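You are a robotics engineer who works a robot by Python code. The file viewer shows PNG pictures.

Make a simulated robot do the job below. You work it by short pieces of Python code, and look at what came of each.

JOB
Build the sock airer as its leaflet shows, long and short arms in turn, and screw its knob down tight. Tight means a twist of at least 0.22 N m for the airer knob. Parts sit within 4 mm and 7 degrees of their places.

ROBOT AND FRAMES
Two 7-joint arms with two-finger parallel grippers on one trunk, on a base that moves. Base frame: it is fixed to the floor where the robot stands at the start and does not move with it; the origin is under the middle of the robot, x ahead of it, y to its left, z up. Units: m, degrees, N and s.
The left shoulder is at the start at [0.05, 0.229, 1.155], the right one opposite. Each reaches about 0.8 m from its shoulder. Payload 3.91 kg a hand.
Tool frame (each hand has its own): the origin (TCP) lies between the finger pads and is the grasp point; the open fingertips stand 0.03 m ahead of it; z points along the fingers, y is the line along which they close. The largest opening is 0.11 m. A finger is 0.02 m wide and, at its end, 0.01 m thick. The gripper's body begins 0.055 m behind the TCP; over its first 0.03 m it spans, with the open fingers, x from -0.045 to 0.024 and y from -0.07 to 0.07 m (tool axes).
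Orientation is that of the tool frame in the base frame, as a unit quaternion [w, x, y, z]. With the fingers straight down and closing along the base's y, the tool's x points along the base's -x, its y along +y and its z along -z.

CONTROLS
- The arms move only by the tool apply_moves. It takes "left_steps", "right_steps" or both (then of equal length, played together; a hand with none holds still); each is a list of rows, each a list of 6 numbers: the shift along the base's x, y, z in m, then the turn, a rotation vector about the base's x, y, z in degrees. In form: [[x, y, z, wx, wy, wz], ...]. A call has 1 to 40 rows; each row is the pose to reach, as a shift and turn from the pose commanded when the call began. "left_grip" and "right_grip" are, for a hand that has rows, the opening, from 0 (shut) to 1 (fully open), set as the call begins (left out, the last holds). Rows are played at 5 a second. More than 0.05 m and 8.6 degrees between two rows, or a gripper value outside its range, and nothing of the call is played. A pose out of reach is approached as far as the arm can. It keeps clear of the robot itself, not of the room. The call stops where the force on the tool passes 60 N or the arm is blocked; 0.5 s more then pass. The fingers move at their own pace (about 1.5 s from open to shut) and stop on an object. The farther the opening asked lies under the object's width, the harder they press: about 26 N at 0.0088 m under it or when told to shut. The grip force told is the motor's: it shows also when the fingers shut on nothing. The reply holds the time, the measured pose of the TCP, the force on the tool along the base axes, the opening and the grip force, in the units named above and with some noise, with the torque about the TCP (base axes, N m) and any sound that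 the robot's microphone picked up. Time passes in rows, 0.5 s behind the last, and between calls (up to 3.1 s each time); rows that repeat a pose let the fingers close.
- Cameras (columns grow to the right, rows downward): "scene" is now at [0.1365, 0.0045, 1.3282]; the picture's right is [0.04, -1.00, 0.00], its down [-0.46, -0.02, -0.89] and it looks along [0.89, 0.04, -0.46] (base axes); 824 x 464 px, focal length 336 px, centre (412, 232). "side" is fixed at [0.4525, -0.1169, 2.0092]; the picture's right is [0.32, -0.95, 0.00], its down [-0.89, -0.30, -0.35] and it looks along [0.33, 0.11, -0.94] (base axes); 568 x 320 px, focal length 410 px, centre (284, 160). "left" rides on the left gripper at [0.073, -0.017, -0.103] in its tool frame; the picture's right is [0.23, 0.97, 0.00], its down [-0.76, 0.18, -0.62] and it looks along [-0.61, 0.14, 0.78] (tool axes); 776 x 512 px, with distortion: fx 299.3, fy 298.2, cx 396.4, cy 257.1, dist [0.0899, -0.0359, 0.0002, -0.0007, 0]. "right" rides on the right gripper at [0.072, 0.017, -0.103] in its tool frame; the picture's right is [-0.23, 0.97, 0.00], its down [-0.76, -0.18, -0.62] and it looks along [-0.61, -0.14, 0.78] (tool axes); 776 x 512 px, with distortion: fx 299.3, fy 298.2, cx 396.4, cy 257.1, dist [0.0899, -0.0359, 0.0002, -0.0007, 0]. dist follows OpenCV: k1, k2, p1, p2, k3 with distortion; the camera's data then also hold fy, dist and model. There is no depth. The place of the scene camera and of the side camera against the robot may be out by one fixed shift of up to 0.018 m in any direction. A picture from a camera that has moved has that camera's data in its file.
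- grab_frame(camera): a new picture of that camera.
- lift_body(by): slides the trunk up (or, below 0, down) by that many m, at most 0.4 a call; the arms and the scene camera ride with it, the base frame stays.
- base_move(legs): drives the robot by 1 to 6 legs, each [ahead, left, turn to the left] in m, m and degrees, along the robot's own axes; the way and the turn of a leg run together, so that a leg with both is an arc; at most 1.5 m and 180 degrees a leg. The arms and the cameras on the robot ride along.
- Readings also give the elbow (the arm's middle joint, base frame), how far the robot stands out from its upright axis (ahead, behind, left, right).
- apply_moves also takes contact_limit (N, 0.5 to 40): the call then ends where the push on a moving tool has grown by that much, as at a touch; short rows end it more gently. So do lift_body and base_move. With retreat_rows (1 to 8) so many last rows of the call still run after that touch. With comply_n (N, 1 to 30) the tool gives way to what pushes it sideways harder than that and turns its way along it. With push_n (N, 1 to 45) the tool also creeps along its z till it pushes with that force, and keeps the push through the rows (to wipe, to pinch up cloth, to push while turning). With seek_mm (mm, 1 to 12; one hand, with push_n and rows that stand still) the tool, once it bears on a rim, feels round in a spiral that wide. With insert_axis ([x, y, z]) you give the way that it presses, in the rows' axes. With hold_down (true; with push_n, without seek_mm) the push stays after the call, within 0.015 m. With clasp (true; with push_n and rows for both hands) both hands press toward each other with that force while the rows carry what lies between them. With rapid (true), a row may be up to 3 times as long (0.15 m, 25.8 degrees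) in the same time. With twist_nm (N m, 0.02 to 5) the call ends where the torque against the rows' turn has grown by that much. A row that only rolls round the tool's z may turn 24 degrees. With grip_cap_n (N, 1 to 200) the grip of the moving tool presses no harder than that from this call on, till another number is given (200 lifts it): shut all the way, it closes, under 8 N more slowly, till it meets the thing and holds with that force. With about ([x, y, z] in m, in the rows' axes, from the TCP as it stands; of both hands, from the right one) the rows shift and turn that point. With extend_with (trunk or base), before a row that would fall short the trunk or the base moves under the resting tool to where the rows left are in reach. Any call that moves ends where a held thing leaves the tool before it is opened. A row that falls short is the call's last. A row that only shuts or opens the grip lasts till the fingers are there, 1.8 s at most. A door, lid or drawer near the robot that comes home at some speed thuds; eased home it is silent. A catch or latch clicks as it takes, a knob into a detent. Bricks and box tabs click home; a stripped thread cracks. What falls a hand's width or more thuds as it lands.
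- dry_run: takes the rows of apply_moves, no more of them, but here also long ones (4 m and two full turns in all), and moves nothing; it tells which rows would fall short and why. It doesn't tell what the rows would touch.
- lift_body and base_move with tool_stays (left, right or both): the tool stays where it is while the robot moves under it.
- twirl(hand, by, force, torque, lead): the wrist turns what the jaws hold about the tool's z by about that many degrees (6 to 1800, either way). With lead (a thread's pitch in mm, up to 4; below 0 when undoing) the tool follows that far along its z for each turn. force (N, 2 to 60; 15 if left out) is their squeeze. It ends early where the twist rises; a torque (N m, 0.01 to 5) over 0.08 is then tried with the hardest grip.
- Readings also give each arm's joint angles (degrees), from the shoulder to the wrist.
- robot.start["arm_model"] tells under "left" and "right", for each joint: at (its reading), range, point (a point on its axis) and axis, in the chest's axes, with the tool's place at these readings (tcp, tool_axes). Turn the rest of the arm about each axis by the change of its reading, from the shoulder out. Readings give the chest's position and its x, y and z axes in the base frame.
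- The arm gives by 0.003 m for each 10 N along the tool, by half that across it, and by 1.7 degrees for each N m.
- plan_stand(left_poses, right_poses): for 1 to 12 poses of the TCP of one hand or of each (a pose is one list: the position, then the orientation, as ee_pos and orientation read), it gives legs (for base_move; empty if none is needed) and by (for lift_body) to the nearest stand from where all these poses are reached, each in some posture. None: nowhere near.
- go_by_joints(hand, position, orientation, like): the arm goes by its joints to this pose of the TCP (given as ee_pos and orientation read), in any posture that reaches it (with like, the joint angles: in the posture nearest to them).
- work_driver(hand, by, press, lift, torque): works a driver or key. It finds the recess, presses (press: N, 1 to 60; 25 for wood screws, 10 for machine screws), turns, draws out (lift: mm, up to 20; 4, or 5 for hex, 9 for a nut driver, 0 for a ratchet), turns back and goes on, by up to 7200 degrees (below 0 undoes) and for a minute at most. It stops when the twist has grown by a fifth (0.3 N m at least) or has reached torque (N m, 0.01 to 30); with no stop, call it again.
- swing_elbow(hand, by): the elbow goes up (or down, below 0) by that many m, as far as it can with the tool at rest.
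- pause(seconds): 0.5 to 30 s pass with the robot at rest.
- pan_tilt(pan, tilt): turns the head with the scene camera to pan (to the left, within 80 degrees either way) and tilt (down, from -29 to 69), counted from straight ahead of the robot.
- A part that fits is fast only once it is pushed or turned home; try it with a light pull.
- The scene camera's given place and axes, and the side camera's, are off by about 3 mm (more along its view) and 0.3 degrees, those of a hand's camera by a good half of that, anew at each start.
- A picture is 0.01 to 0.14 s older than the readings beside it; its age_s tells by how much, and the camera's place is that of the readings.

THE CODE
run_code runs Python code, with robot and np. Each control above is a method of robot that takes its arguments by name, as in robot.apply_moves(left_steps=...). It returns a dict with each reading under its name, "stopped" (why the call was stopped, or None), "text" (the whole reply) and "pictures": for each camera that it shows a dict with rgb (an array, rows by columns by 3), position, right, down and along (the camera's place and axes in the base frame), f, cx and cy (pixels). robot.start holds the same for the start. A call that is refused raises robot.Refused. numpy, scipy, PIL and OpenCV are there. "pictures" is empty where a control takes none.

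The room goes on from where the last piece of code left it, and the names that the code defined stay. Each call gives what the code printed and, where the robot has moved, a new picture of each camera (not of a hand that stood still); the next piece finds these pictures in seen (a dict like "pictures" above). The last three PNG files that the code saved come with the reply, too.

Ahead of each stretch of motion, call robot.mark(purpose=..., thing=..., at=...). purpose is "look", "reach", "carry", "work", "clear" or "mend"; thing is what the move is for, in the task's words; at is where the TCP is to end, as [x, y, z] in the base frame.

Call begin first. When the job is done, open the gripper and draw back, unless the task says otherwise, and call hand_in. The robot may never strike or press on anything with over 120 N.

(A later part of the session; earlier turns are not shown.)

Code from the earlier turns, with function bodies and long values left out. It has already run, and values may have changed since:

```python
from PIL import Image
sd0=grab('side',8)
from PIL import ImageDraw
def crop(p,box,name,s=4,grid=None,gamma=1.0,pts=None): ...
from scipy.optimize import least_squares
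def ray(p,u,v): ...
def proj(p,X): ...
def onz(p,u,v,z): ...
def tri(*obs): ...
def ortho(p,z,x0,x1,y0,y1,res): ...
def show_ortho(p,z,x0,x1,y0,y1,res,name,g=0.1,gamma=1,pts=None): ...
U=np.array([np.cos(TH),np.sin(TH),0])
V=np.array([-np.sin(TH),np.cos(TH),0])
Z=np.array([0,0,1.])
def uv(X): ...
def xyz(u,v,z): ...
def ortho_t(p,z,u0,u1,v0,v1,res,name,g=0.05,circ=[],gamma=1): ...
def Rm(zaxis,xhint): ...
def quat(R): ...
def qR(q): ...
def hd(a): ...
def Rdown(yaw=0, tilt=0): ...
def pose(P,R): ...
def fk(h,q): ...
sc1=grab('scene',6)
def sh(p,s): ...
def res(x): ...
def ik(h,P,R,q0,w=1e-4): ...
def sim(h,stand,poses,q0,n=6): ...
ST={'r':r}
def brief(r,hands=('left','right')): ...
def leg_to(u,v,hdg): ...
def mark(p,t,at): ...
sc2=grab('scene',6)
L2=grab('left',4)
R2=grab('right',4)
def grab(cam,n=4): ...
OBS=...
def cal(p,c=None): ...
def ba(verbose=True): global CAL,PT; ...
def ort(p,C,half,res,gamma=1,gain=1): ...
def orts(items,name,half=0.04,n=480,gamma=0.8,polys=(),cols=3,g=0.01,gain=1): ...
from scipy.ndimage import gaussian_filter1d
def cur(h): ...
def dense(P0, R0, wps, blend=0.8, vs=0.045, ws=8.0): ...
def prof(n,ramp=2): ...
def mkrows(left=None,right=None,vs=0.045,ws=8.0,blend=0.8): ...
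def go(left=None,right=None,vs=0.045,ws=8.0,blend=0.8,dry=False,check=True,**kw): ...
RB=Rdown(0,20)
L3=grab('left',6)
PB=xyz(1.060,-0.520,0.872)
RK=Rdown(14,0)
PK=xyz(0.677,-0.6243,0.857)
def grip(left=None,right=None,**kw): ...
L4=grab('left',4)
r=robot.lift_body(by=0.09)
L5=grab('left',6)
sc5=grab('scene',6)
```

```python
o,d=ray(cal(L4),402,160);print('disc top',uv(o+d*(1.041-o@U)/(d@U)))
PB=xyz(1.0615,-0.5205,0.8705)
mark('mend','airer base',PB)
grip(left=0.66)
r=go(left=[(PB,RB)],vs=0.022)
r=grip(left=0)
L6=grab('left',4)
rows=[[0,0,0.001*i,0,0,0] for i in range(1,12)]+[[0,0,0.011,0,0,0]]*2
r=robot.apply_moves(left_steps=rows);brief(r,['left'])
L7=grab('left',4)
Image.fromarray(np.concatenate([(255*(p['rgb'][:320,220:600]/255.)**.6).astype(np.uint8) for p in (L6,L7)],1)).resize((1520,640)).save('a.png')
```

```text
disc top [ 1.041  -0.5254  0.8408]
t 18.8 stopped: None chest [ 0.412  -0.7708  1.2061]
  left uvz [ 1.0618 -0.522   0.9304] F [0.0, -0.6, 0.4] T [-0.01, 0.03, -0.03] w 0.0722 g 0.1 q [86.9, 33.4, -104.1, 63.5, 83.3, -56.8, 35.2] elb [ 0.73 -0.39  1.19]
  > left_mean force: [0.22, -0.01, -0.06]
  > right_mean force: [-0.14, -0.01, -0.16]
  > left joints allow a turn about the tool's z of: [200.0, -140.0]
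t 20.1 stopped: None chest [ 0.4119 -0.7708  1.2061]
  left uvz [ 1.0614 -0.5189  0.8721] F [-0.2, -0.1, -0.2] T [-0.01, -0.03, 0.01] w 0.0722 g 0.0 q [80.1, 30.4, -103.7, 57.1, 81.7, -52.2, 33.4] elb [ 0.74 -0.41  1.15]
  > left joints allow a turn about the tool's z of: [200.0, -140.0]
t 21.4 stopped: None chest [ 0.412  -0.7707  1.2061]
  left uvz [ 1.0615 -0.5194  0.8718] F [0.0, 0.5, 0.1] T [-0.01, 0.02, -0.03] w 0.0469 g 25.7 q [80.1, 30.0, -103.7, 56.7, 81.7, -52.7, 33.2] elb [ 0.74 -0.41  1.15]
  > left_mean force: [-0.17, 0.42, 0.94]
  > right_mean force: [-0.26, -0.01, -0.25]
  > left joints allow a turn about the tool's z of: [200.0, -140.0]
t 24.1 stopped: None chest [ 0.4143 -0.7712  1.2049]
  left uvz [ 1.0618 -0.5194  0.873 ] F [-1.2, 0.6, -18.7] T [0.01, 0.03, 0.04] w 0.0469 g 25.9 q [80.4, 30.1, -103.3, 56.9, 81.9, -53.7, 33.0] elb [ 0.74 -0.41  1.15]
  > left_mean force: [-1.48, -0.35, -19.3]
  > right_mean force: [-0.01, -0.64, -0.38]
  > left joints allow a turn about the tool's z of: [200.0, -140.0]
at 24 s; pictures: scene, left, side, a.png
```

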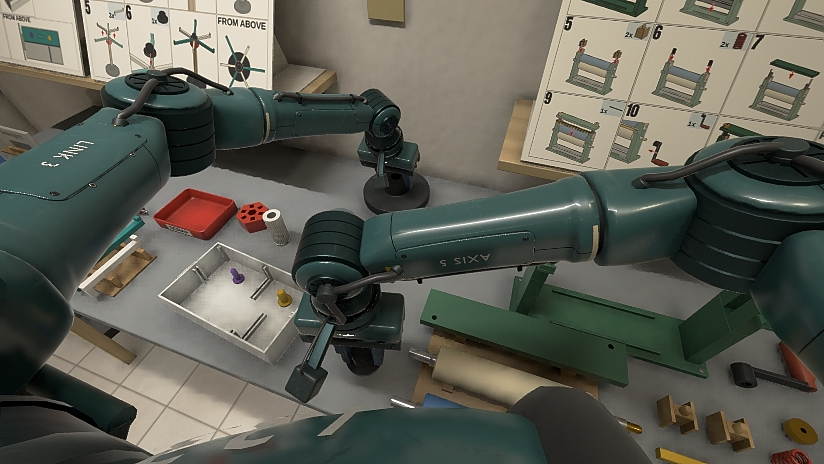

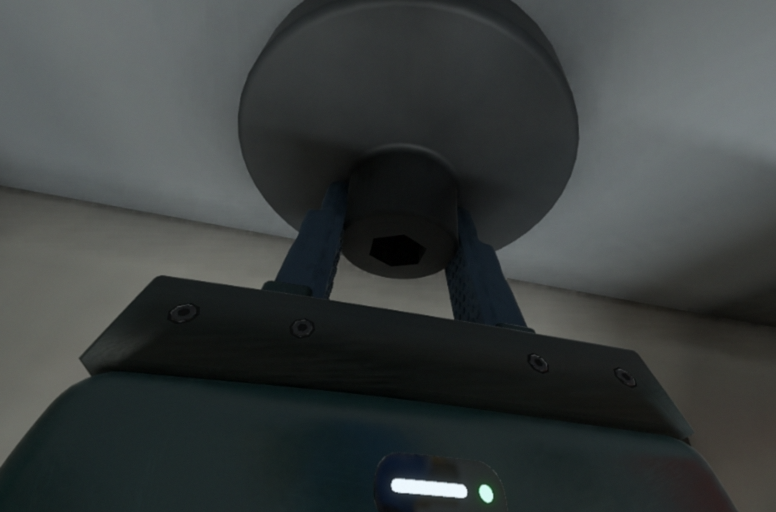

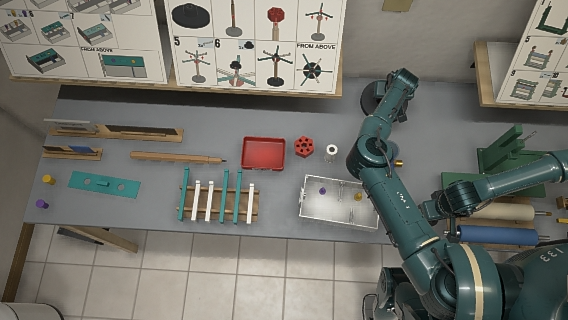

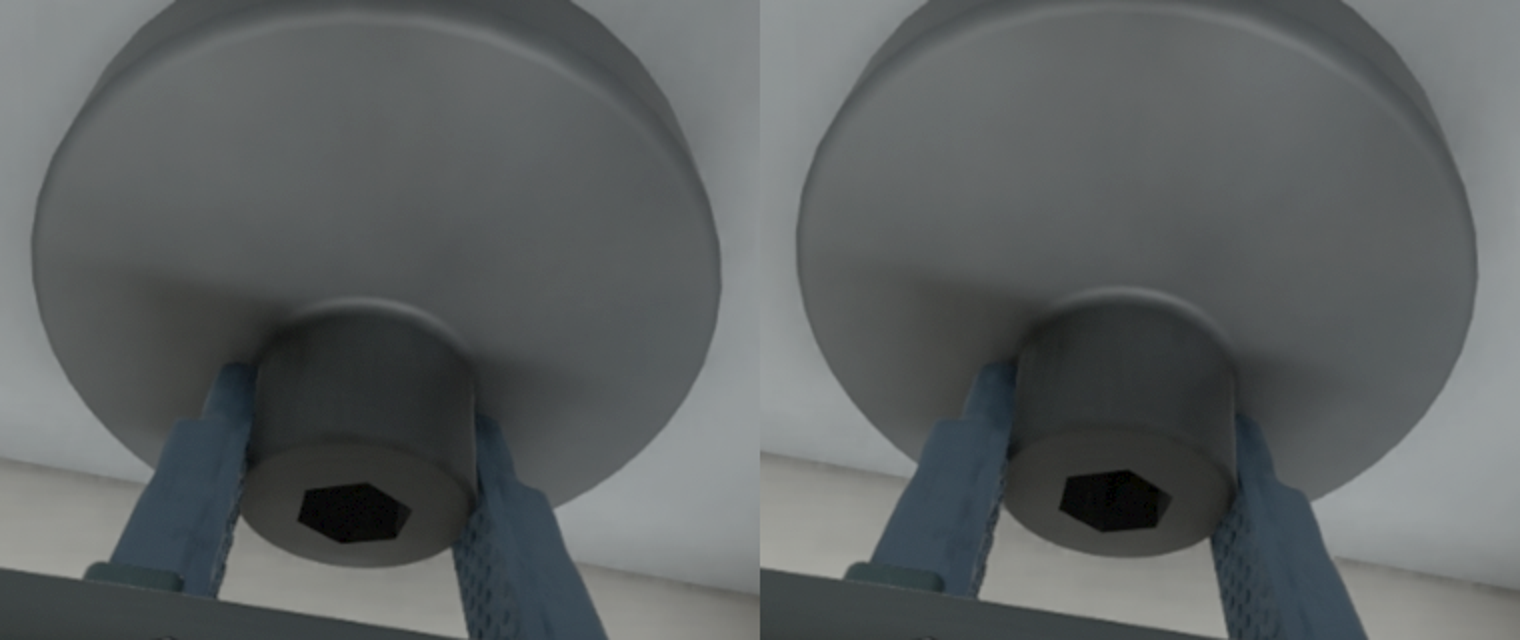

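```python
rows=[[0,0,0.001*i,0,0,0] for i in range(1,6)]+[[0,0,0.005,0,0,0]]*2
r=robot.apply_moves(left_steps=rows);brief(r,['left'])
L8=grab('left',4)
Image.fromarray(np.concatenate([(255*(p['rgb'][:320,220:600]/255.)**.6).astype(np.uint8) for p in (L7,L8)],1)).resize((1520,640)).save('a.png')
orts([(L6,PT['basehole']),(L7,PT['basehole']),(L8,PT['basehole'])],'b.png',gamma=0.6)
```

```text
t 25.6 stopped: None chest [ 0.4143 -0.7715  1.2047]
  left uvz [ 1.0628 -0.5189  0.8805] F [0.5, -1.3, -18.8] T [-0.02, 0.09, 0.05] w 0.0469 g 26.1 q [81.9, 30.4, -105.1, 57.7, 83.1, -53.3, 33.5] elb [ 0.74 -0.4   1.16]
  > left_mean force: [-0.12, -0.97, -19.06]
  > right_mean force: [-0.48, 0.19, -0.26]
  > left joints allow a turn about the tool's z of: [200.0, -140.0]
at 26 s; pictures: scene, left, side, a.png, b.png
```

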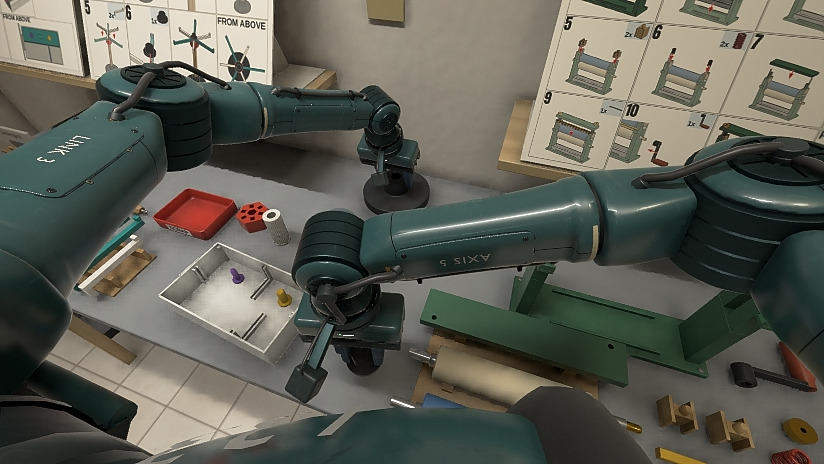

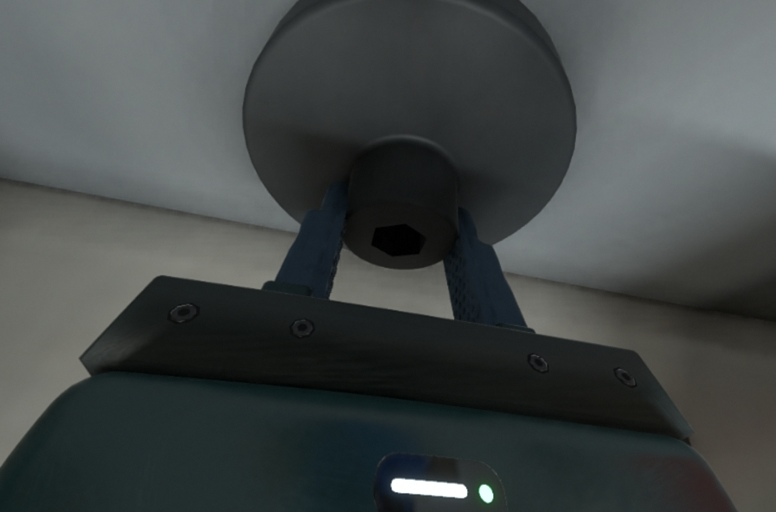

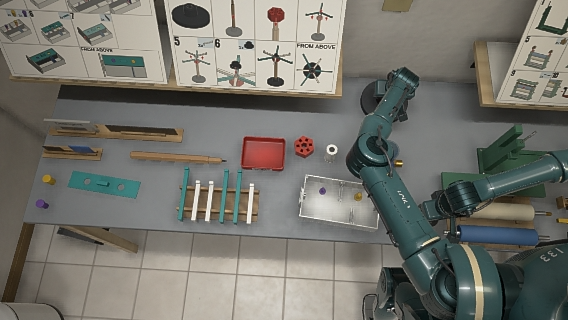

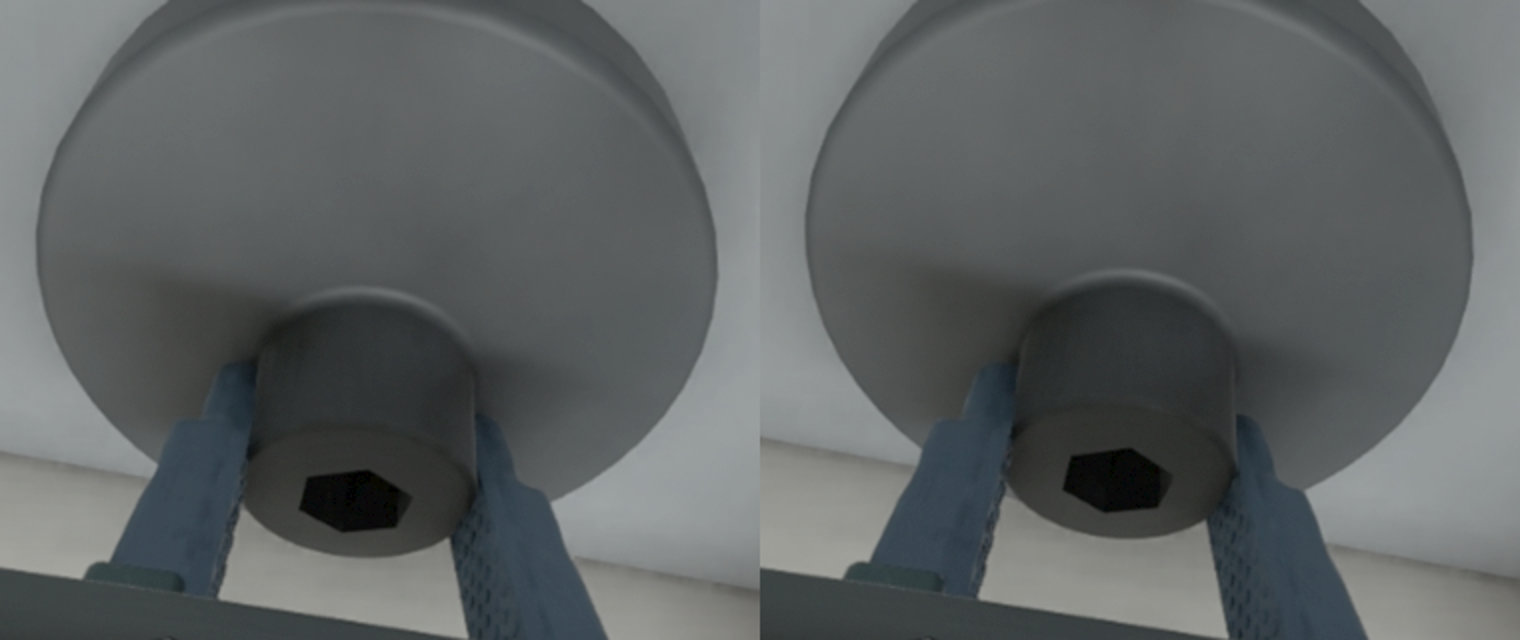

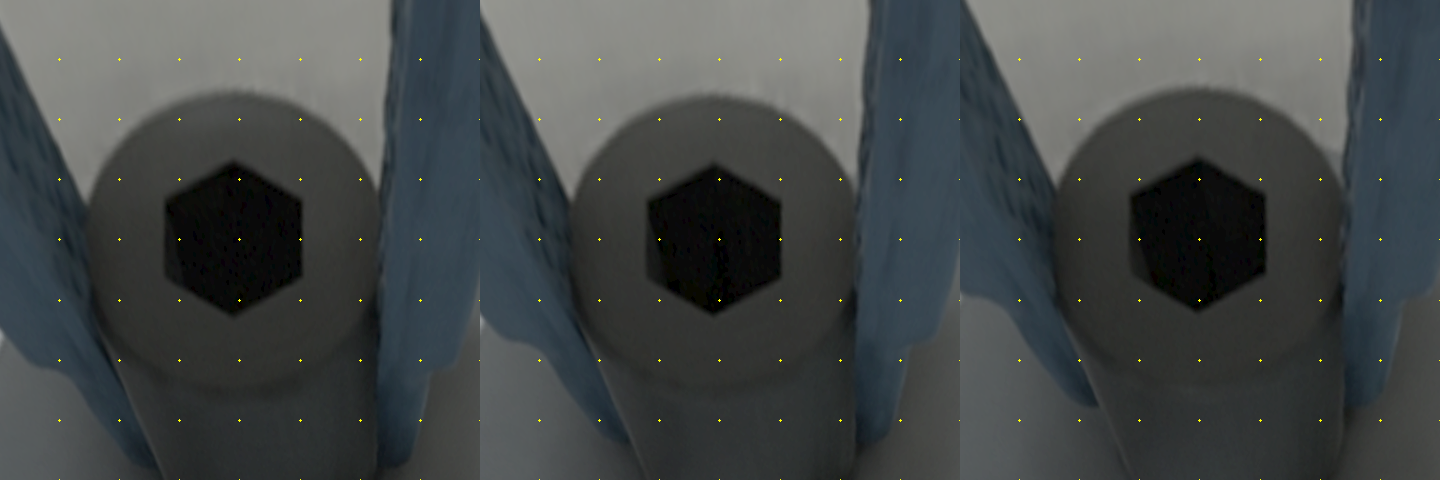

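```python
c2,d0=cal(sc2),cal(sd0)
for n,a,b in [('leaf2 BL',(529.5,130),(496,101.5)),('shelf2 FL',(504,128),(481,103.5))]:
    X,e=tri((c2,*a),(d0,*b));print(n,uv(X),e)
X,e=tri((c2,529.5,130),(d0,496,101.5));v2=X@V
for a in [(540,90),(550,48),(561,5)]:
    o,d=ray(c2,*a);print(' edge(scene)',uv(o+d*(v2-o@V)/(d@V)))
for a in [(516,52),(537,1)]:
    o,d=ray(d0,*a);print(' edge(side)',uv(o+d*(v2-o@V)/(d@V)))
cl=cal(L2)
print('filter back corner',uv(onz(cl,416,230,0.85)),'brass',uv(onz(cl,398,203,0.84)),'wood',uv(onz(cl,274,62,0.825)),'mangle plate',uv(onz(cl,174,198,0.83)))
print('wood back corner',uv(onz(cal(sc1),208,68,0.822)))
c3=cal(L3);print('disc',uv(onz(c3,282,100,0.838)),uv(onz(c3,514,112,0.838)))
```

```text
leaf2 BL [ 0.9635 -0.7625  1.0419] [0.0017, 0.0017]
shelf2 FL [ 0.9588 -0.7271  1.0388] [0.0014, 0.0014]
 edge(scene) [ 1.0366 -0.7625  1.0629]
 edge(scene) [ 1.1236 -0.7625  1.0896]
 edge(scene) [ 1.1771 -0.7625  1.1331]
 edge(side) [ 1.0345 -0.7625  1.1623]
 edge(side) [ 1.0964 -0.7625  1.2664]
filter back corner [ 0.8882 -0.5374  0.85  ] brass [ 0.8648 -0.5636  0.84  ] wood [ 0.7675 -0.6938  0.825 ] mangle plate [ 0.9205 -0.8001  0.83  ]
wood back corner [ 0.8221 -0.694   0.822 ]
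disc [ 1.0573 -0.5944  0.838 ] [ 1.0279 -0.4555  0.838 ]
at 26 s; pictures: none, as the robot has not moved
```

```python
SITE=xyz(0.918,-0.636,0)
mark('carry','airer base (slid clear of the wall)',SITE+0.878*Z-0.004*U)
dv=xyz(-0.6,-0.8,0)
rows=[[0,0,-0.004,0,0,0]]+[list(dv*0.005*i-0.004*Z)+[0,0,0] for i in range(1,6)]
r=robot.apply_moves(left_steps=rows,contact_limit=17);brief(r,['left'])
L9=grab('left',4)
orts([(L8,PT['basehole']),(L9,PT['basehole'])],'b.png',gamma=0.6)
```

```text
t 27.2 stopped: None chest [ 0.4138 -0.7709  1.207 ]
  left uvz [ 1.0501 -0.5356  0.8794] F [1.2, 6.9, -15.2] T [-0.11, -0.15, 0.13] w 0.0472 g 26.1 q [82.4, 31.2, -105.8, 63.2, 79.7, -53.5, 39.7] elb [ 0.73 -0.4   1.16]
  > left joints allow a turn about the tool's z of: [210.0, -130.0]
at 27 s; pictures: scene, left, side, b.png
```

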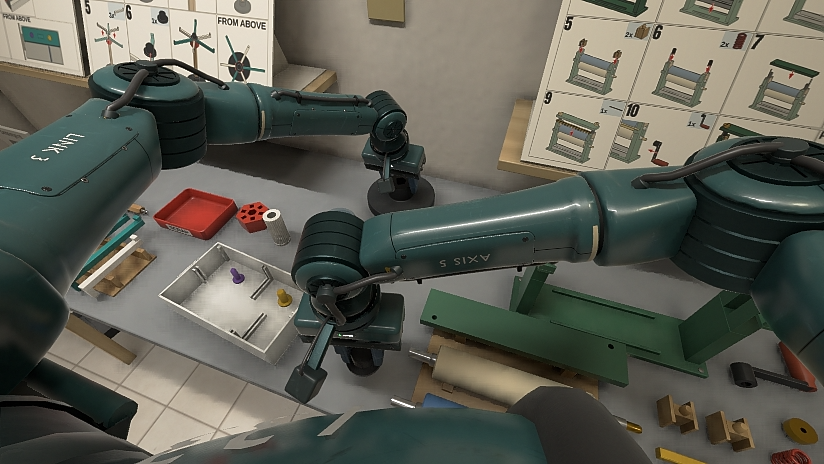

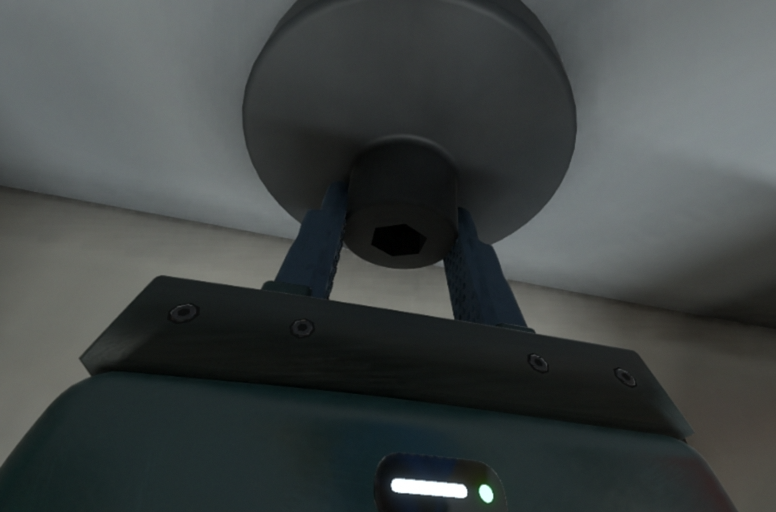

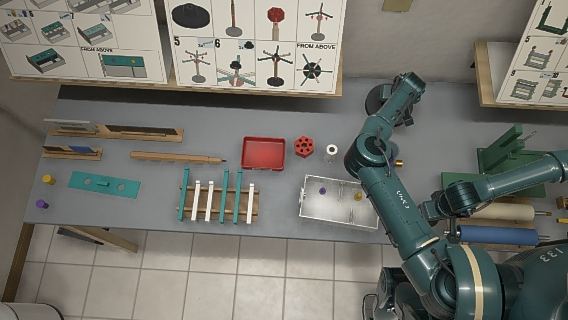

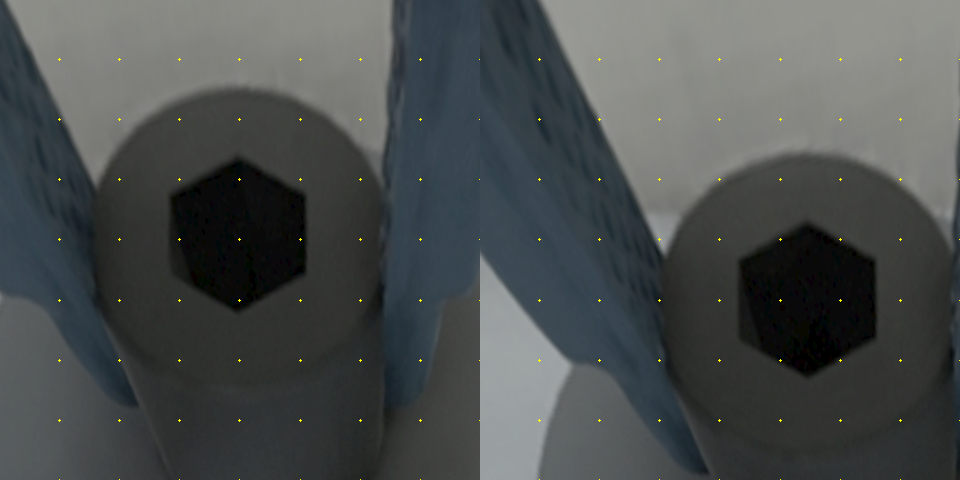

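```python
P,R=cur('left');Pr,Rr=cur('right')
r=go(left=[(P+xyz(-0.045,-0.056,-0.0025),None),(P+xyz(-0.1365,-0.1005,-0.003),None)],right=[(xyz(0.68,-0.70,0.98),None),(xyz(0.675,-0.95,1.08),Rdown(10,0)),(xyz(0.68,-1.17,1.08),Rdown(0,0))],vs=0.04,dry=True)
r=go(left=[(P+xyz(-0.045,-0.056,-0.0025),None),(P+xyz(-0.1365,-0.1005,-0.003),None)],right=[(xyz(0.69,-0.68,1.02),None),(xyz(0.75,-0.85,1.15),Rdown(14,0)),(xyz(0.75,-1.10,1.16),Rdown(14,0))],vs=0.04,dry=True)
```

```text
DRY 17 right hand would fall short: row 12 (row 12: joint 4 at its end (1 is at the shoulder); short by 0.038 m and 2.0 degrees; another posture of the arm reaches the last pose; with extend_with the robot looks for a place from which the rows are in reach)
DRY 17 every row is in reach
at 27 s; pictures: scene, side
```

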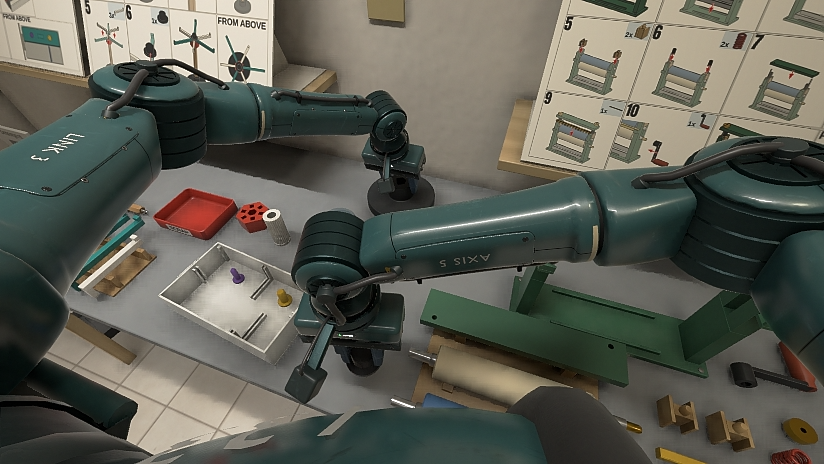

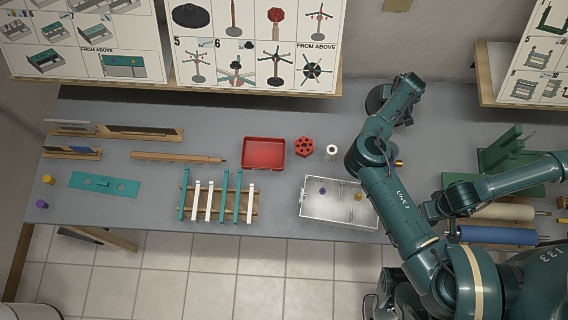

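```python
r=go(left=[(P+xyz(-0.045,-0.056,-0.0025),None),(P+xyz(-0.1365,-0.1005,-0.003),None)],right=[(xyz(0.69,-0.68,1.02),None),(xyz(0.75,-0.85,1.15),Rdown(14,0)),(xyz(0.745,-1.14,1.16),Rdown(14,0))],vs=0.04)
L10=grab('left',6)
orts([(L10,SITE+0.875*Z)],'b.png',gamma=0.6)
```

```text
t 31.9 stopped: None chest [ 0.4138 -0.7714  1.2071]
  left uvz [ 0.9166 -0.6365  0.8811] F [5.9, 6.4, -7.9] T [0.09, -0.09, 0.06] w 0.0471 g 25.9 q [85.4, 34.0, -111.1, 100.0, 59.7, -61.8, 78.7] elb [ 0.73 -0.39  1.18]
  right uvz [ 0.7421 -1.1423  1.1607] F [0.4, -1.3, -0.5] T [0.02, -0.02, 0.01] w 0.031 g 25.8 q [102.3, 81.2, -73.8, 118.5, -73.8, 113.6, -153.5] elb [ 0.52 -1.31  1.23]
  > left joints allow a turn about the tool's z of: [260.0, -160.0]
  > right joints allow a turn about the tool's z of: [320.0, -20.0]
at 32 s; pictures: scene, right, left, side, b.png
```

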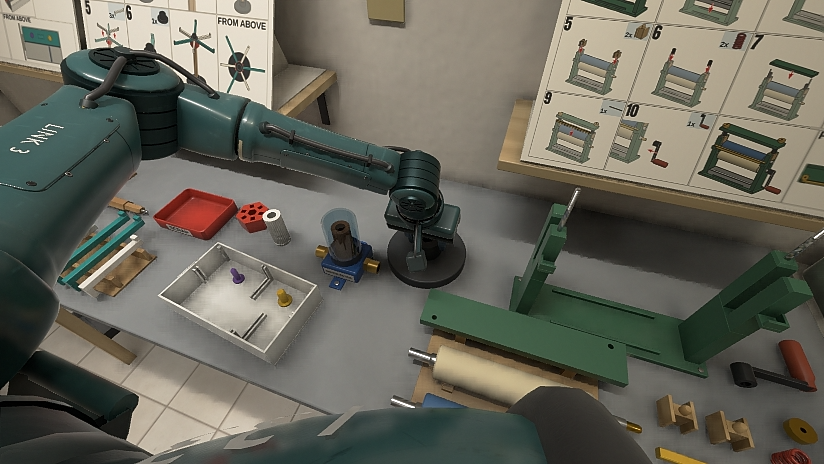

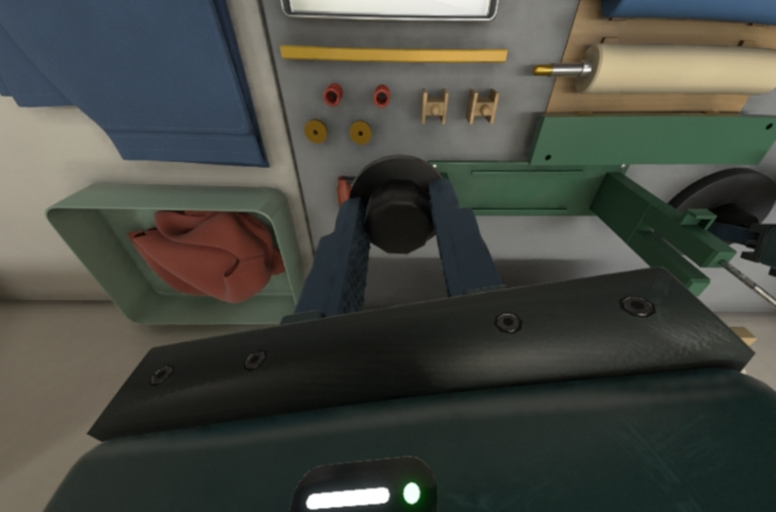

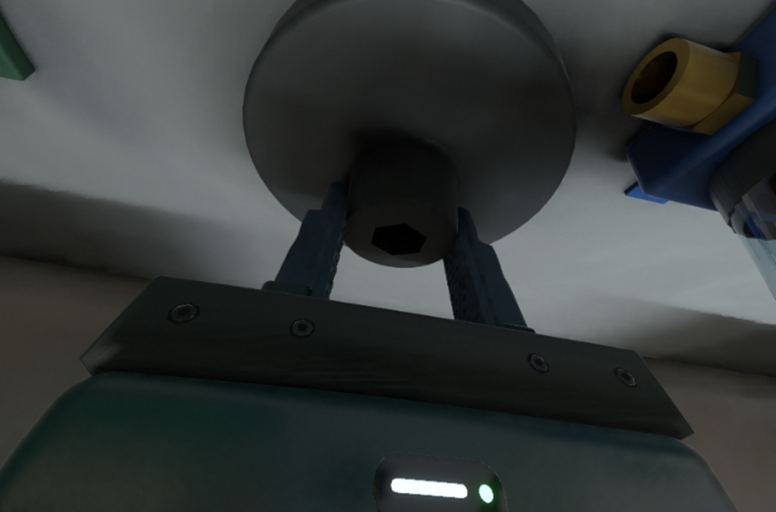

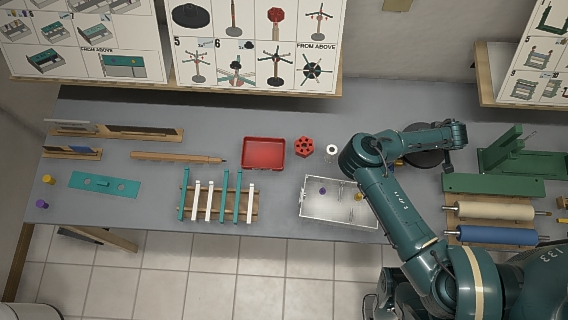

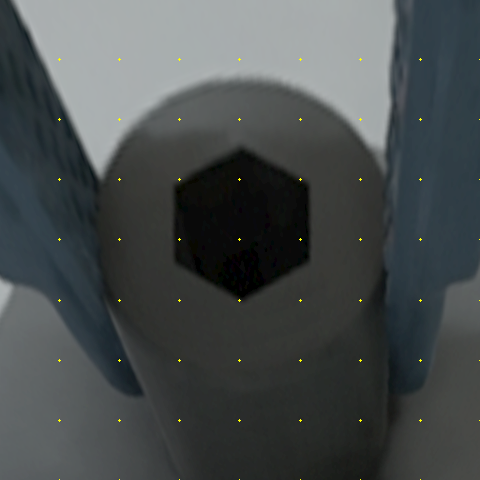

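```python
mark('clear','airer base',xyz(0.82,-0.62,1.03))
grip(left=0.66)
P,R=cur('left')
r=go(left=[(P-0.06*RB[:,2],None),(xyz(0.86,-0.635,1.01),None),(xyz(0.82,-0.62,1.03),None)],left_grip=0.66)
L11=grab('left',6);sc11=grab('scene',6)
d0=cal(sd0)
for n,b in [('pole foot',(129.5,154)),('pole sh',(208.3,159.3)),('pole ten',(221.3,160)),('stud',(226,160.4))]: print(n,uv(onz(d0,*b,0.831)))
def Rside(a,t): t=np.radians(t);return Rm(hd(a)*np.cos(t)-Z*np.sin(t),Z)
for t in (0,15):
  for a in (0,-30,-60,-90):
    print('lean',t,'a',a)
    q=sim('left',(0.45,-0.53,0,1.207),[('pick',xyz(.835,.10,.853),Rdown(90,t)),('up',xyz(.80,.05,1.05),Rdown(90,t)),('mid',xyz(.82,-.35,1.15),Rside((a-90)/2,t)),('over',xyz(.921,-.636,1.07),Rside(a,t)),('in',xyz(.921,-.636,1.0),Rside(a,t))],r['left_joint angles'])
```

```text
t 33.7 stopped: None chest [ 0.412  -0.7717  1.2062]
  left uvz [ 0.9171 -0.6366  0.8814] F [-0.2, 0.1, 0.0] T [-0.02, 0.03, -0.02] w 0.073 g 0.1 q [85.2, 34.0, -111.0, 99.7, 59.8, -61.7, 78.4] elb [ 0.73 -0.39  1.18]
  > left_mean force: [-1.56, -0.12, -1.45]
  > right_mean force: [-0.1, 0.01, -0.38]
  > left joints allow a turn about the tool's z of: [260.0, -160.0]
t 35.5 stopped: None chest [ 0.4124 -0.7713  1.2057]
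  left uvz [ 0.812  -0.6211  1.0299] F [-0.2, -0.6, -0.2] T [0.01, -0.02, 0.04] w 0.073 g 0.0 q [102.9, 47.4, -103.3, 130.3, 74.0, -79.2, 85.4] elb [ 0.69 -0.33  1.25]
  > left joints allow a turn about the tool's z of: [260.0, -90.0]
pole foot [0.833  0.2623 0.831 ]
pole sh [0.8309 0.0192 0.831 ]
pole ten [ 0.8312 -0.0206  0.831 ]
stud [ 0.8308 -0.035   0.831 ]
lean 0 a 0
pick [  81.   76. -113.   60.  105.  -61.   71.] err 0.000 elb [ 0.59 -0.    1.18] wr [0.83 0.1  1.04]
up [103.  93. -96.  89.  89. -97.  86.] err 0.000 elb [0.5  0.01 1.21] wr [0.8  0.05 1.24]
mid [ 62.  94. -80. 144.  98.  13. 160.] err 0.070 elb [0.5  0.01 1.21] wr [ 0.7  -0.21  1.15]
over [ 33.  -8. -68.  98. 125.  81.  64.] err 0.000 elb [ 0.67 -0.36  0.96] wr [ 0.73 -0.64  1.07]
in [ 30.  -6. -72.  91. 121.  78.  75.] err 0.000 elb [ 0.66 -0.35  0.94] wr [ 0.73 -0.64  1.  ]
lean 0 a -30
pick [  81.   76. -113.   60.  105.  -61.   71.] err 0.000 elb [ 0.59 -0.    1.18] wr [0.83 0.1  1.04]
up [103.  93. -96.  89.  89. -97.  86.] err 0.000 elb [0.5  0.01 1.21] wr [0.8  0.05 1.24]
mid [ 138.   99. -147.  139.  164.  -16.   94.] err 0.055 elb [0.49 0.01 1.17] wr [ 0.72 -0.18  1.16]
over [  91.    8. -117.  111.  164.   77.  116.] err 0.000 elb [ 0.81 -0.28  1.2 ] wr [ 0.76 -0.54  1.07]
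in [  83.    5. -123.  104.  155.   78.  121.] err 0.000 elb [ 0.81 -0.29  1.16] wr [ 0.76 -0.54  1.  ]
lean 0 a -60
pick [  81.   76. -113.   60.  105.  -61.   71.] err 0.000 elb [ 0.59 -0.    1.18] wr [0.83 0.1  1.04]
up [103.  93. -96.  89.  89. -97.  86.] err 0.000 elb [0.5  0.01 1.21] wr [0.8  0.05 1.24]
mid [ 142.   97. -147.  132.  164.  -34.   97.] err 0.165 elb [0.5  0.01 1.18] wr [ 0.74 -0.16  1.17]
over [ 63.  27. -86. 108. 154.  20.  91.] err 0.000 elb [ 0.76 -0.18  1.08] wr [ 0.83 -0.47  1.07]
in [ 48.  24. -78. 100. 140.  12.  91.] err 0.000 elb [ 0.72 -0.19  1.01] wr [ 0.83 -0.47  1.  ]
lean 0 a -90
pick [  81.   76. -113.   60.  105.  -61.   71.] err 0.000 elb [ 0.59 -0.    1.18] wr [0.83 0.1  1.04]
up [103.  93. -96.  89.  89. -97.  86.] err 0.000 elb [0.5  0.01 1.21] wr [0.8  0.05 1.24]
mid [ 30.  74. -34. 117. 164. -55.  95.] err 0.000 elb [ 0.56 -0.01  1.13] wr [ 0.82 -0.16  1.15]
over [ 53.  21. -64.  88. 133. -34. 105.] err 0.000 elb [ 0.74 -0.21  1.04] wr [ 0.92 -0.45  1.07]
in [ 45.  18. -62.  81. 134. -39.  93.] err 0.000 elb [ 0.72 -0.22  1.  ] wr [ 0.92 -0.45  1.  ]
lean 15 a 0
pick [  84.   78. -117.   73.   82.  -58.   92.] err 0.000 elb [ 0.58 -0.    1.19] wr [0.83 0.05 1.04]
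up [104.  94. -99.  99.  75. -97.  94.] err 0.000 elb [0.5  0.01 1.2 ] wr [0.8  0.   1.23]
mid [  5. 108. -15. 144. 122.   5. 153.] err 0.100 elb [ 0.51 -0.    1.3 ] wr [ 0.71 -0.21  1.2 ]
over [-66. 147.  48. 130. 164.  53. 134.] err 1.276 elb [ 0.75 -0.14  1.3 ] wr [ 0.77 -0.39  1.14]
in [-66. 147.  43. 130. 164.  49. 137.] err 1.421 elb [ 0.75 -0.14  1.3 ] wr [ 0.77 -0.38  1.12]
lean 15 a -30
pick [  84.   78. -117.   73.   82.  -58.   92.] err 0.000 elb [ 0.58 -0.    1.19] wr [0.83 0.05 1.04]
up [104.  94. -99.  99.  75. -97.  94.] err 0.000 elb [0.5  0.01 1.2 ] wr [0.8  0.   1.23]
mid [ 106.   93. -107.  139.  132.  -20.  135.] err 0.000 elb [0.5  0.01 1.2 ] wr [ 0.73 -0.19  1.2 ]
over [  8. -23. -36. 113. 164.  57.  -2.] err 0.020 elb [ 0.56 -0.43  0.93] wr [ 0.76 -0.55  1.12]
in [ 13.  -6. -45. 108. 162.  49.  21.] err 0.000 elb [ 0.58 -0.35  0.91] wr [ 0.76 -0.54  1.05]
lean 15 a -60
pick [  84.   78. -117.   73.   82.  -58.   92.] err 0.000 elb [ 0.58 -0.    1.19] wr [0.83 0.05 1.04]
up [104.  94. -99.  99.  75. -97.  94.] err 0.000 elb [0.5  0.01 1.2 ] wr [0.8  0.   1.23]
mid [ 101.   88. -103.  128.  156.  -36.  108.] err 0.000 elb [0.53 0.01 1.21] wr [ 0.77 -0.17  1.2 ]
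over [ 100.   21. -117.  110.  163.   27.  117.] err 0.000 elb [ 0.79 -0.21  1.25] wr [ 0.83 -0.48  1.12]
in [  87.   20. -117.  104.  152.   28.  117.] err 0.000 elb [ 0.8  -0.21  1.18] wr [ 0.83 -0.48  1.05]
lean 15 a -90
pick [  84.   78. -117.   73.   82.  -58.   92.] err 0.000 elb [ 0.58 -0.    1.19] wr [0.83 0.05 1.04]
up [104.  94. -99.  99.  75. -97.  94.] err 0.000 elb [0.5  0.01 1.2 ] wr [0.8  0.   1.23]
mid [ 96.  80. -98. 118. 163. -53.  98.] err 0.000 elb [0.57 0.   1.21] wr [ 0.82 -0.17  1.2 ]
over [ 85.  25. -99.  91. 162. -23.  98.] err 0.000 elb [ 0.79 -0.19  1.18] wr [ 0.92 -0.45  1.12]
in [ 74.  23. -97.  86. 160. -24.  90.] err 0.000 elb [ 0.78 -0.2   1.13] wr [ 0.92 -0.45  1.05]
at 36 s; pictures: scene, left, side
```

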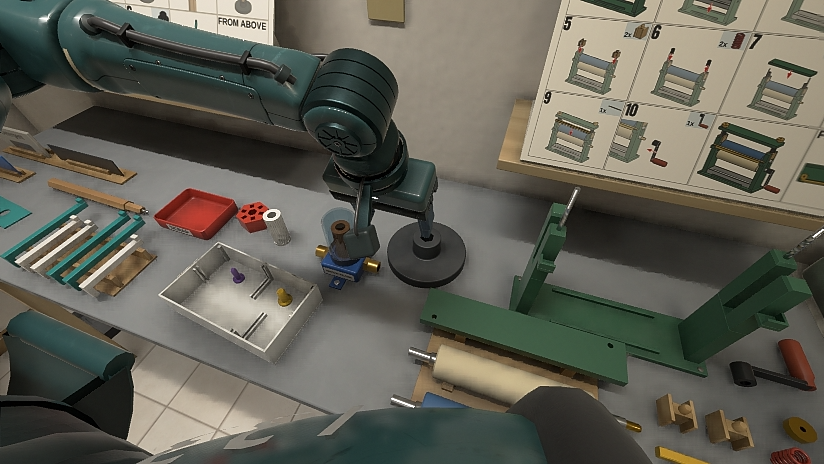

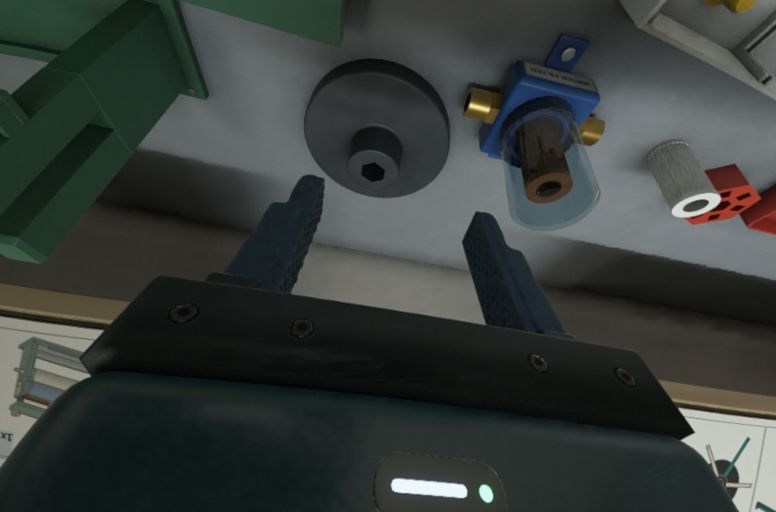

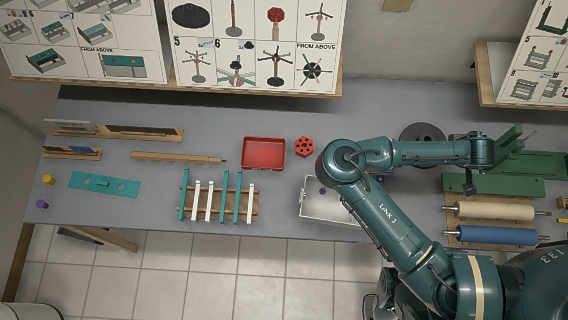

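```python
mark('reach','airer pole',xyz(0.832,0.085,0.853))
r=robot.base_move(legs=[leg_to(0.458,-0.565,0)]);brief(r)
L12=grab('left',6);sc12=grab('scene',8);R12=grab('right',6);sd12=grab('side',6)
```

```text
t 38.0 stopped: None chest [ 0.4569 -0.567   1.2047]
  left uvz [ 0.8548 -0.4138  1.0302] F [0.1, 1.2, 0.0] T [-0.02, 0.01, 0.02] w 0.073 g 0.0 q [102.8, 47.3, -103.2, 130.1, 74.1, -79.2, 85.3] elb [ 0.73 -0.12  1.25]
  right uvz [ 0.7891 -0.9346  1.1613] F [0.6, 0.4, -0.6] T [-0.02, -0.01, -0.01] w 0.031 g 25.9 q [101.9, 81.2, -73.3, 118.5, -73.7, 113.7, -153.5] elb [ 0.57 -1.1   1.23]
at 38 s; pictures: scene, right, left, side
```

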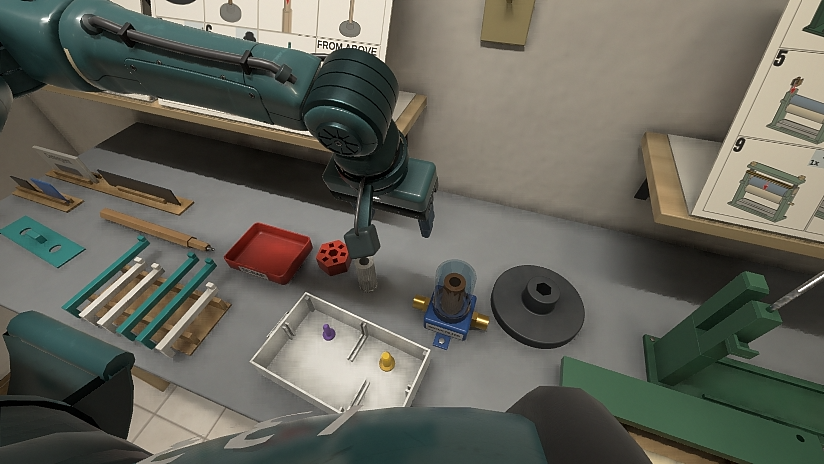

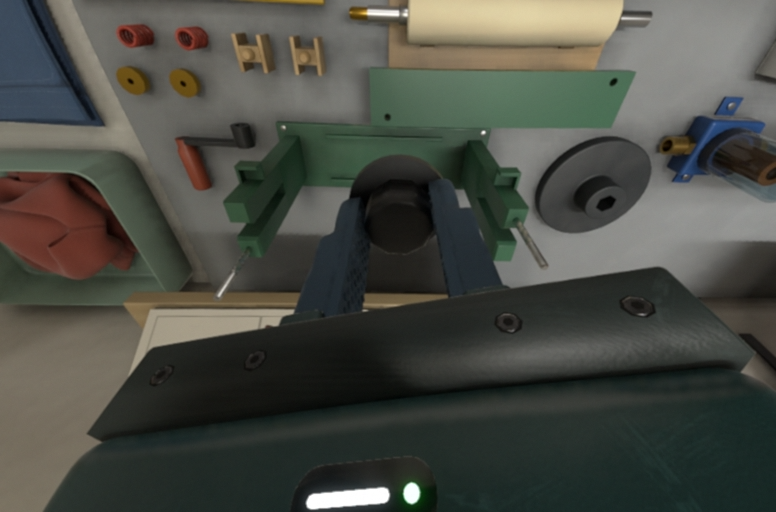

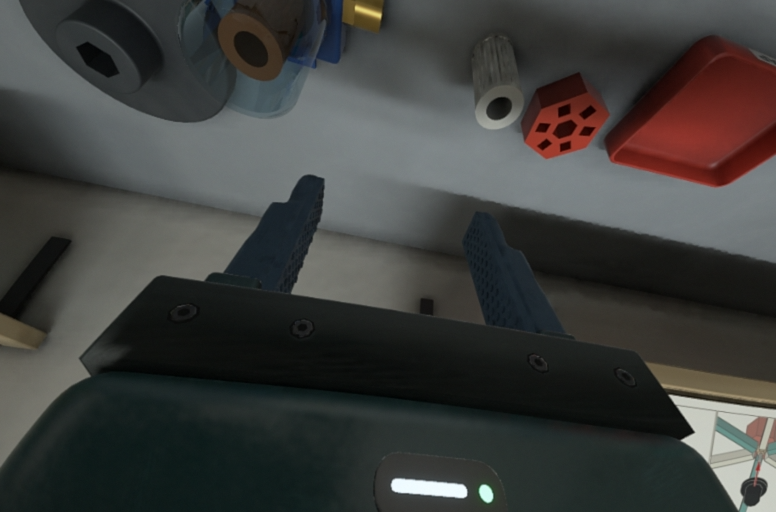

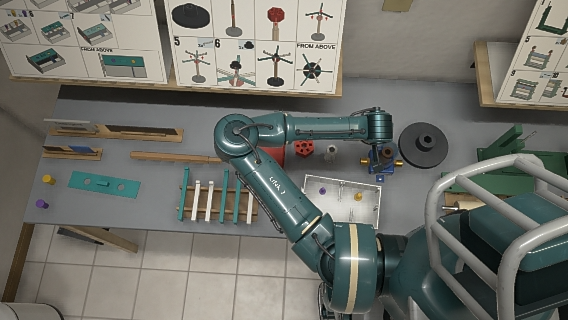

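```python
from scipy.ndimage import map_coordinates
def edge_pts(p,A,B,n=6,srch=3.0,t0=0.2,t1=0.8,pol=0,inside=None,w=None,thr=3):
    # p is a calibrated picture; returns measured pixels on the image edge nearest to the 3D segment AB
    img=p['rgb'].astype(float);out=[]
    for t in np.linspace(t0,t1,n):
        X=A+(B-A)*t;a,b=proj(p,[X,X+(B-A)*1e-3]);d=(b-a)/np.linalg.norm(b-a);nn=np.array([-d[1],d[0]])
        if inside is not None and nn@(proj(p,inside)[0]-a)>0: nn=-nn
        s=np.arange(-srch-1.5,srch+1.51,0.125);Q=a+s[:,None]*nn
        if Q[:,0].min()<1 or Q[:,1].min()<1 or Q[:,0].max()>img.shape[1]-2 or Q[:,1].max()>img.shape[0]-2: continue
        v=np.mean([[map_coordinates(img[...,c],[Q[:,1]+k*d[1],Q[:,0]+k*d[0]],order=1) for c in range(3)] for k in (-.5,0,.5)],0)
        g=gaussian_filter1d(v,5,axis=1,order=1)*8
        if pol: g=pol*(np.array(w if w is not None else [1/3]*3)@g)
        else: g=np.linalg.norm(g,axis=0)/1.73
        m=np.abs(s)<=srch;i=np.where(m)[0][np.argmax(g[m])]
        if g[i]<thr or g[i]<g[i-1] or g[i]<g[i+1]: continue
        off=0.5*(g[i-1]-g[i+1])/(g[i-1]-2*g[i]+g[i+1]-1e-9)
        out.append(a+(s[i]+off*0.125)*nn)
    return out
def fit_edges(model,x0,pics,sig=None,srchs=(4,2,1.5),n=6,quiet=False):
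    # model(x,k) -> list of (A,B,opts) for picture k
    x=np.array(x0,float);x0=x.copy()
    for sr in srchs:
        meas=[]
        for k,p in enumerate(pics):
            for j,(A,B,o) in enumerate(model(x,k)):
                oo=dict(n=n,srch=sr);oo.update(o)
                for q in edge_pts(p,A,B,**oo): meas.append((k,j,q,*ray(p,*q)))
        def res(y):
            M=[model(y,k) for k in range(len(pics))];out=[]
            for k,j,q,o,d in meas:
                A,B,_=M[k][j];nn=np.cross(A-o,B-o);out.append(pics[k]['f']*(nn@d)/np.linalg.norm(nn))
            if sig is not None: out+=list(0.3*(y-x0)/np.array(sig))
            return np.array(out)
        f=least_squares(res,x,loss='soft_l1',f_scale=0.3,x_scale='jac');x=f.x
    if not quiet: print('n',len(meas),'rms px %.2f'%np.sqrt(np.mean(f.fun[:len(meas)]**2)),'med %.2f'%np.median(np.abs(f.fun[:len(meas)])))
    ST['meas']=meas
    return x
def ngon(C,af,ang,n=6,e1=None,e2=None):
    e1=U if e1 is None else e1;e2=V if e2 is None else e2
    r=af/2/np.cos(np.pi/n);return [C+r*(np.cos(np.radians(ang)+2*np.pi*i/n)*e1+np.sin(np.radians(ang)+2*np.pi*i/n)*e2) for i in range(n)]
def loop(P,**o): C=np.mean(P,0);return [(P[i],P[(i+1)%len(P)],dict(inside=C,**o)) for i in range(len(P))]
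def overlay(p,edges,box,s=6,gamma=0.7,meas=None):
    im=Image.fromarray((255*(p['rgb']/255.)**gamma).astype(np.uint8)).crop(box);im=im.resize((int(im.width*s),int(im.height*s)),Image.BICUBIC);d=ImageDraw.Draw(im)
    T=lambda q:((q[0]-box[0]+.5)*s,(q[1]-box[1]+.5)*s)
    for A,B,*_ in edges: d.line([T(q) for q in proj(p,[A+(B-A)*t for t in np.linspace(0,1,8)])],fill=(0,255,0))
    if meas is not None:
        for m in ST['meas']:
            if m[0]==meas: X,Y=T(m[2]);d.ellipse([X-1.5,Y-1.5,X+1.5,Y+1.5],fill=(255,255,0))
    return im
def boxat(p,X,h): a=proj(p,X)[0];return (int(a[0]-h),int(a[1]-h),int(a[0]-h)+2*h,int(a[1]-h)+2*h)
def hcat(ims,name):
    W=Image.new('RGB',(sum(i.width for i in ims),max(i.height for i in ims)));x=0
    for i in ims: W.paste(i,(x,0));x+=i.width
    W.save(name)
def sock(x,k): return loop(ngon(xyz(x[0],x[1],0.875),x[3],x[2]),pol=1,thr=2)
def hubtop(C,ang,hr=0.019,hw=0.0085,cw=0.0155):
    E=loop(ngon(C,cw,ang),pol=1,w=[1,0,0])
    for i in range(6): a=ang+30+60*i;E+=loop(ngon(C+hr*hd(a),hw,a+45,4),pol=1,w=[1,0,0],n=3,t0=.3,t1=.7)
    return E
OBS['sock']=[]
for p in (L10,L11,L12,sc11,sc12,R12,sd12):
    x=fit_edges(sock,[0.920,-0.636,0,0.022],[cal(p)],quiet=True);print(p['cam'],x)
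    if p is not sc11: OBS['sock'].append((p,*proj(cal(p),xyz(x[0],x[1],0.875))[0]))
OBS['basehole']=OBS['basehole'][:3]
for p in (R2,L3,L4,L5,L6,sc5):
    x=fit_edges(sock,[1.0657,-0.52,0,0.022],[cal(p)],srchs=(7,3,1.5) if p['cam']=='left' else (3,2),quiet=True);print(p['cam'],x)
    OBS['basehole'].append((p,*proj(cal(p),xyz(x[0],x[1],0.875))[0]))
OBS['hub']=OBS['hub'][:1]
for p in (sd0,sc2,L2,L12,sc12):
    x=fit_edges(lambda x,k:hubtop(xyz(x[0],x[1],0.85),*x[2:]),[0.889,-0.2687,9,.019,.0085,.0155],[cal(p)],srchs=(2.5,1.5,1) if p['cam']=='left' else (1.5,1),quiet=True);print('hub',p['cam'],x)
    OBS['hub'].append((p,*proj(cal(p),xyz(x[0],x[1],0.85))[0]))
def circ_obs(name,p,dia,pol=1):
    C=PT[name];x=fit_edges(lambda x,k:loop(ngon(C+xyz(x[0],x[1],0),x[2],0,16),pol=pol,n=1,t0=.5,t1=.5),[0,0,dia],[cal(p)],srchs=(3,2,1.5),quiet=True);print(name,p['cam'],x)
    OBS[name]=[o for o in OBS[name] if o[0] is not p]+[(p,*proj(cal(p),C+xyz(x[0],x[1],0))[0])]
for p in (L2,L11,L12,sc12): circ_obs('brown',p,0.014)
for p in (L2,L11,L12,sc11): circ_obs('white',p,0.015)
for p in (R12,sc11): circ_obs('ghole',p,0.007)
```

```text
left [ 0.9209 -0.6362  0.4045  0.0227]
left [ 0.9205 -0.6354  0.5476  0.0222]
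left [ 0.9187 -0.635   0.4428  0.0223]
scene [ 0.9209 -0.6351  5.9565  0.0229]
scene [ 0.9202 -0.6363  0.385   0.0222]
right [ 0.9206 -0.6368  0.278   0.0214]
side [ 0.9205 -0.6358  2.3408  0.0218]
right [ 1.0666 -0.5198  0.584   0.0217]
left [ 1.0658 -0.5202 -0.9177  0.0224]
left [ 1.0678 -0.5201  0.0071  0.0227]
left [ 1.0679 -0.519  -0.059   0.0233]
left [ 1.065  -0.519  -0.2036  0.0228]
scene [ 1.0643 -0.5188 -0.0459  0.022 ]
hub side [ 0.8893 -0.2685  9.6179  0.019   0.0083  0.0146]
hub scene [ 0.8886 -0.2688  9.8014  0.0188  0.0088  0.0159]
hub left [ 0.889  -0.2691  9.517   0.0189  0.0089  0.016 ]
hub left [ 0.8882 -0.2684  9.2691  0.019   0.009   0.0163]
hub scene [ 0.8884 -0.2689  9.4903  0.019   0.0087  0.0161]
brown left [0.0004 0.0002 0.0169]
brown left [0.0006 0.0011 0.017 ]
brown left [-0.0013  0.0003  0.017 ]
brown scene [-0.0007 -0.0003  0.017 ]
white left [0.0004 0.0002 0.0166]
white left [0.0009 0.0013 0.0166]
white left [-0.0006  0.0004  0.0169]
white scene [-0.0004  0.0004  0.0163]
ghole right [ 0.     -0.0001  0.007 ]
ghole scene [-0.0002  0.0007  0.007 ]
at 38 s; pictures: none, as the robot has not moved
```

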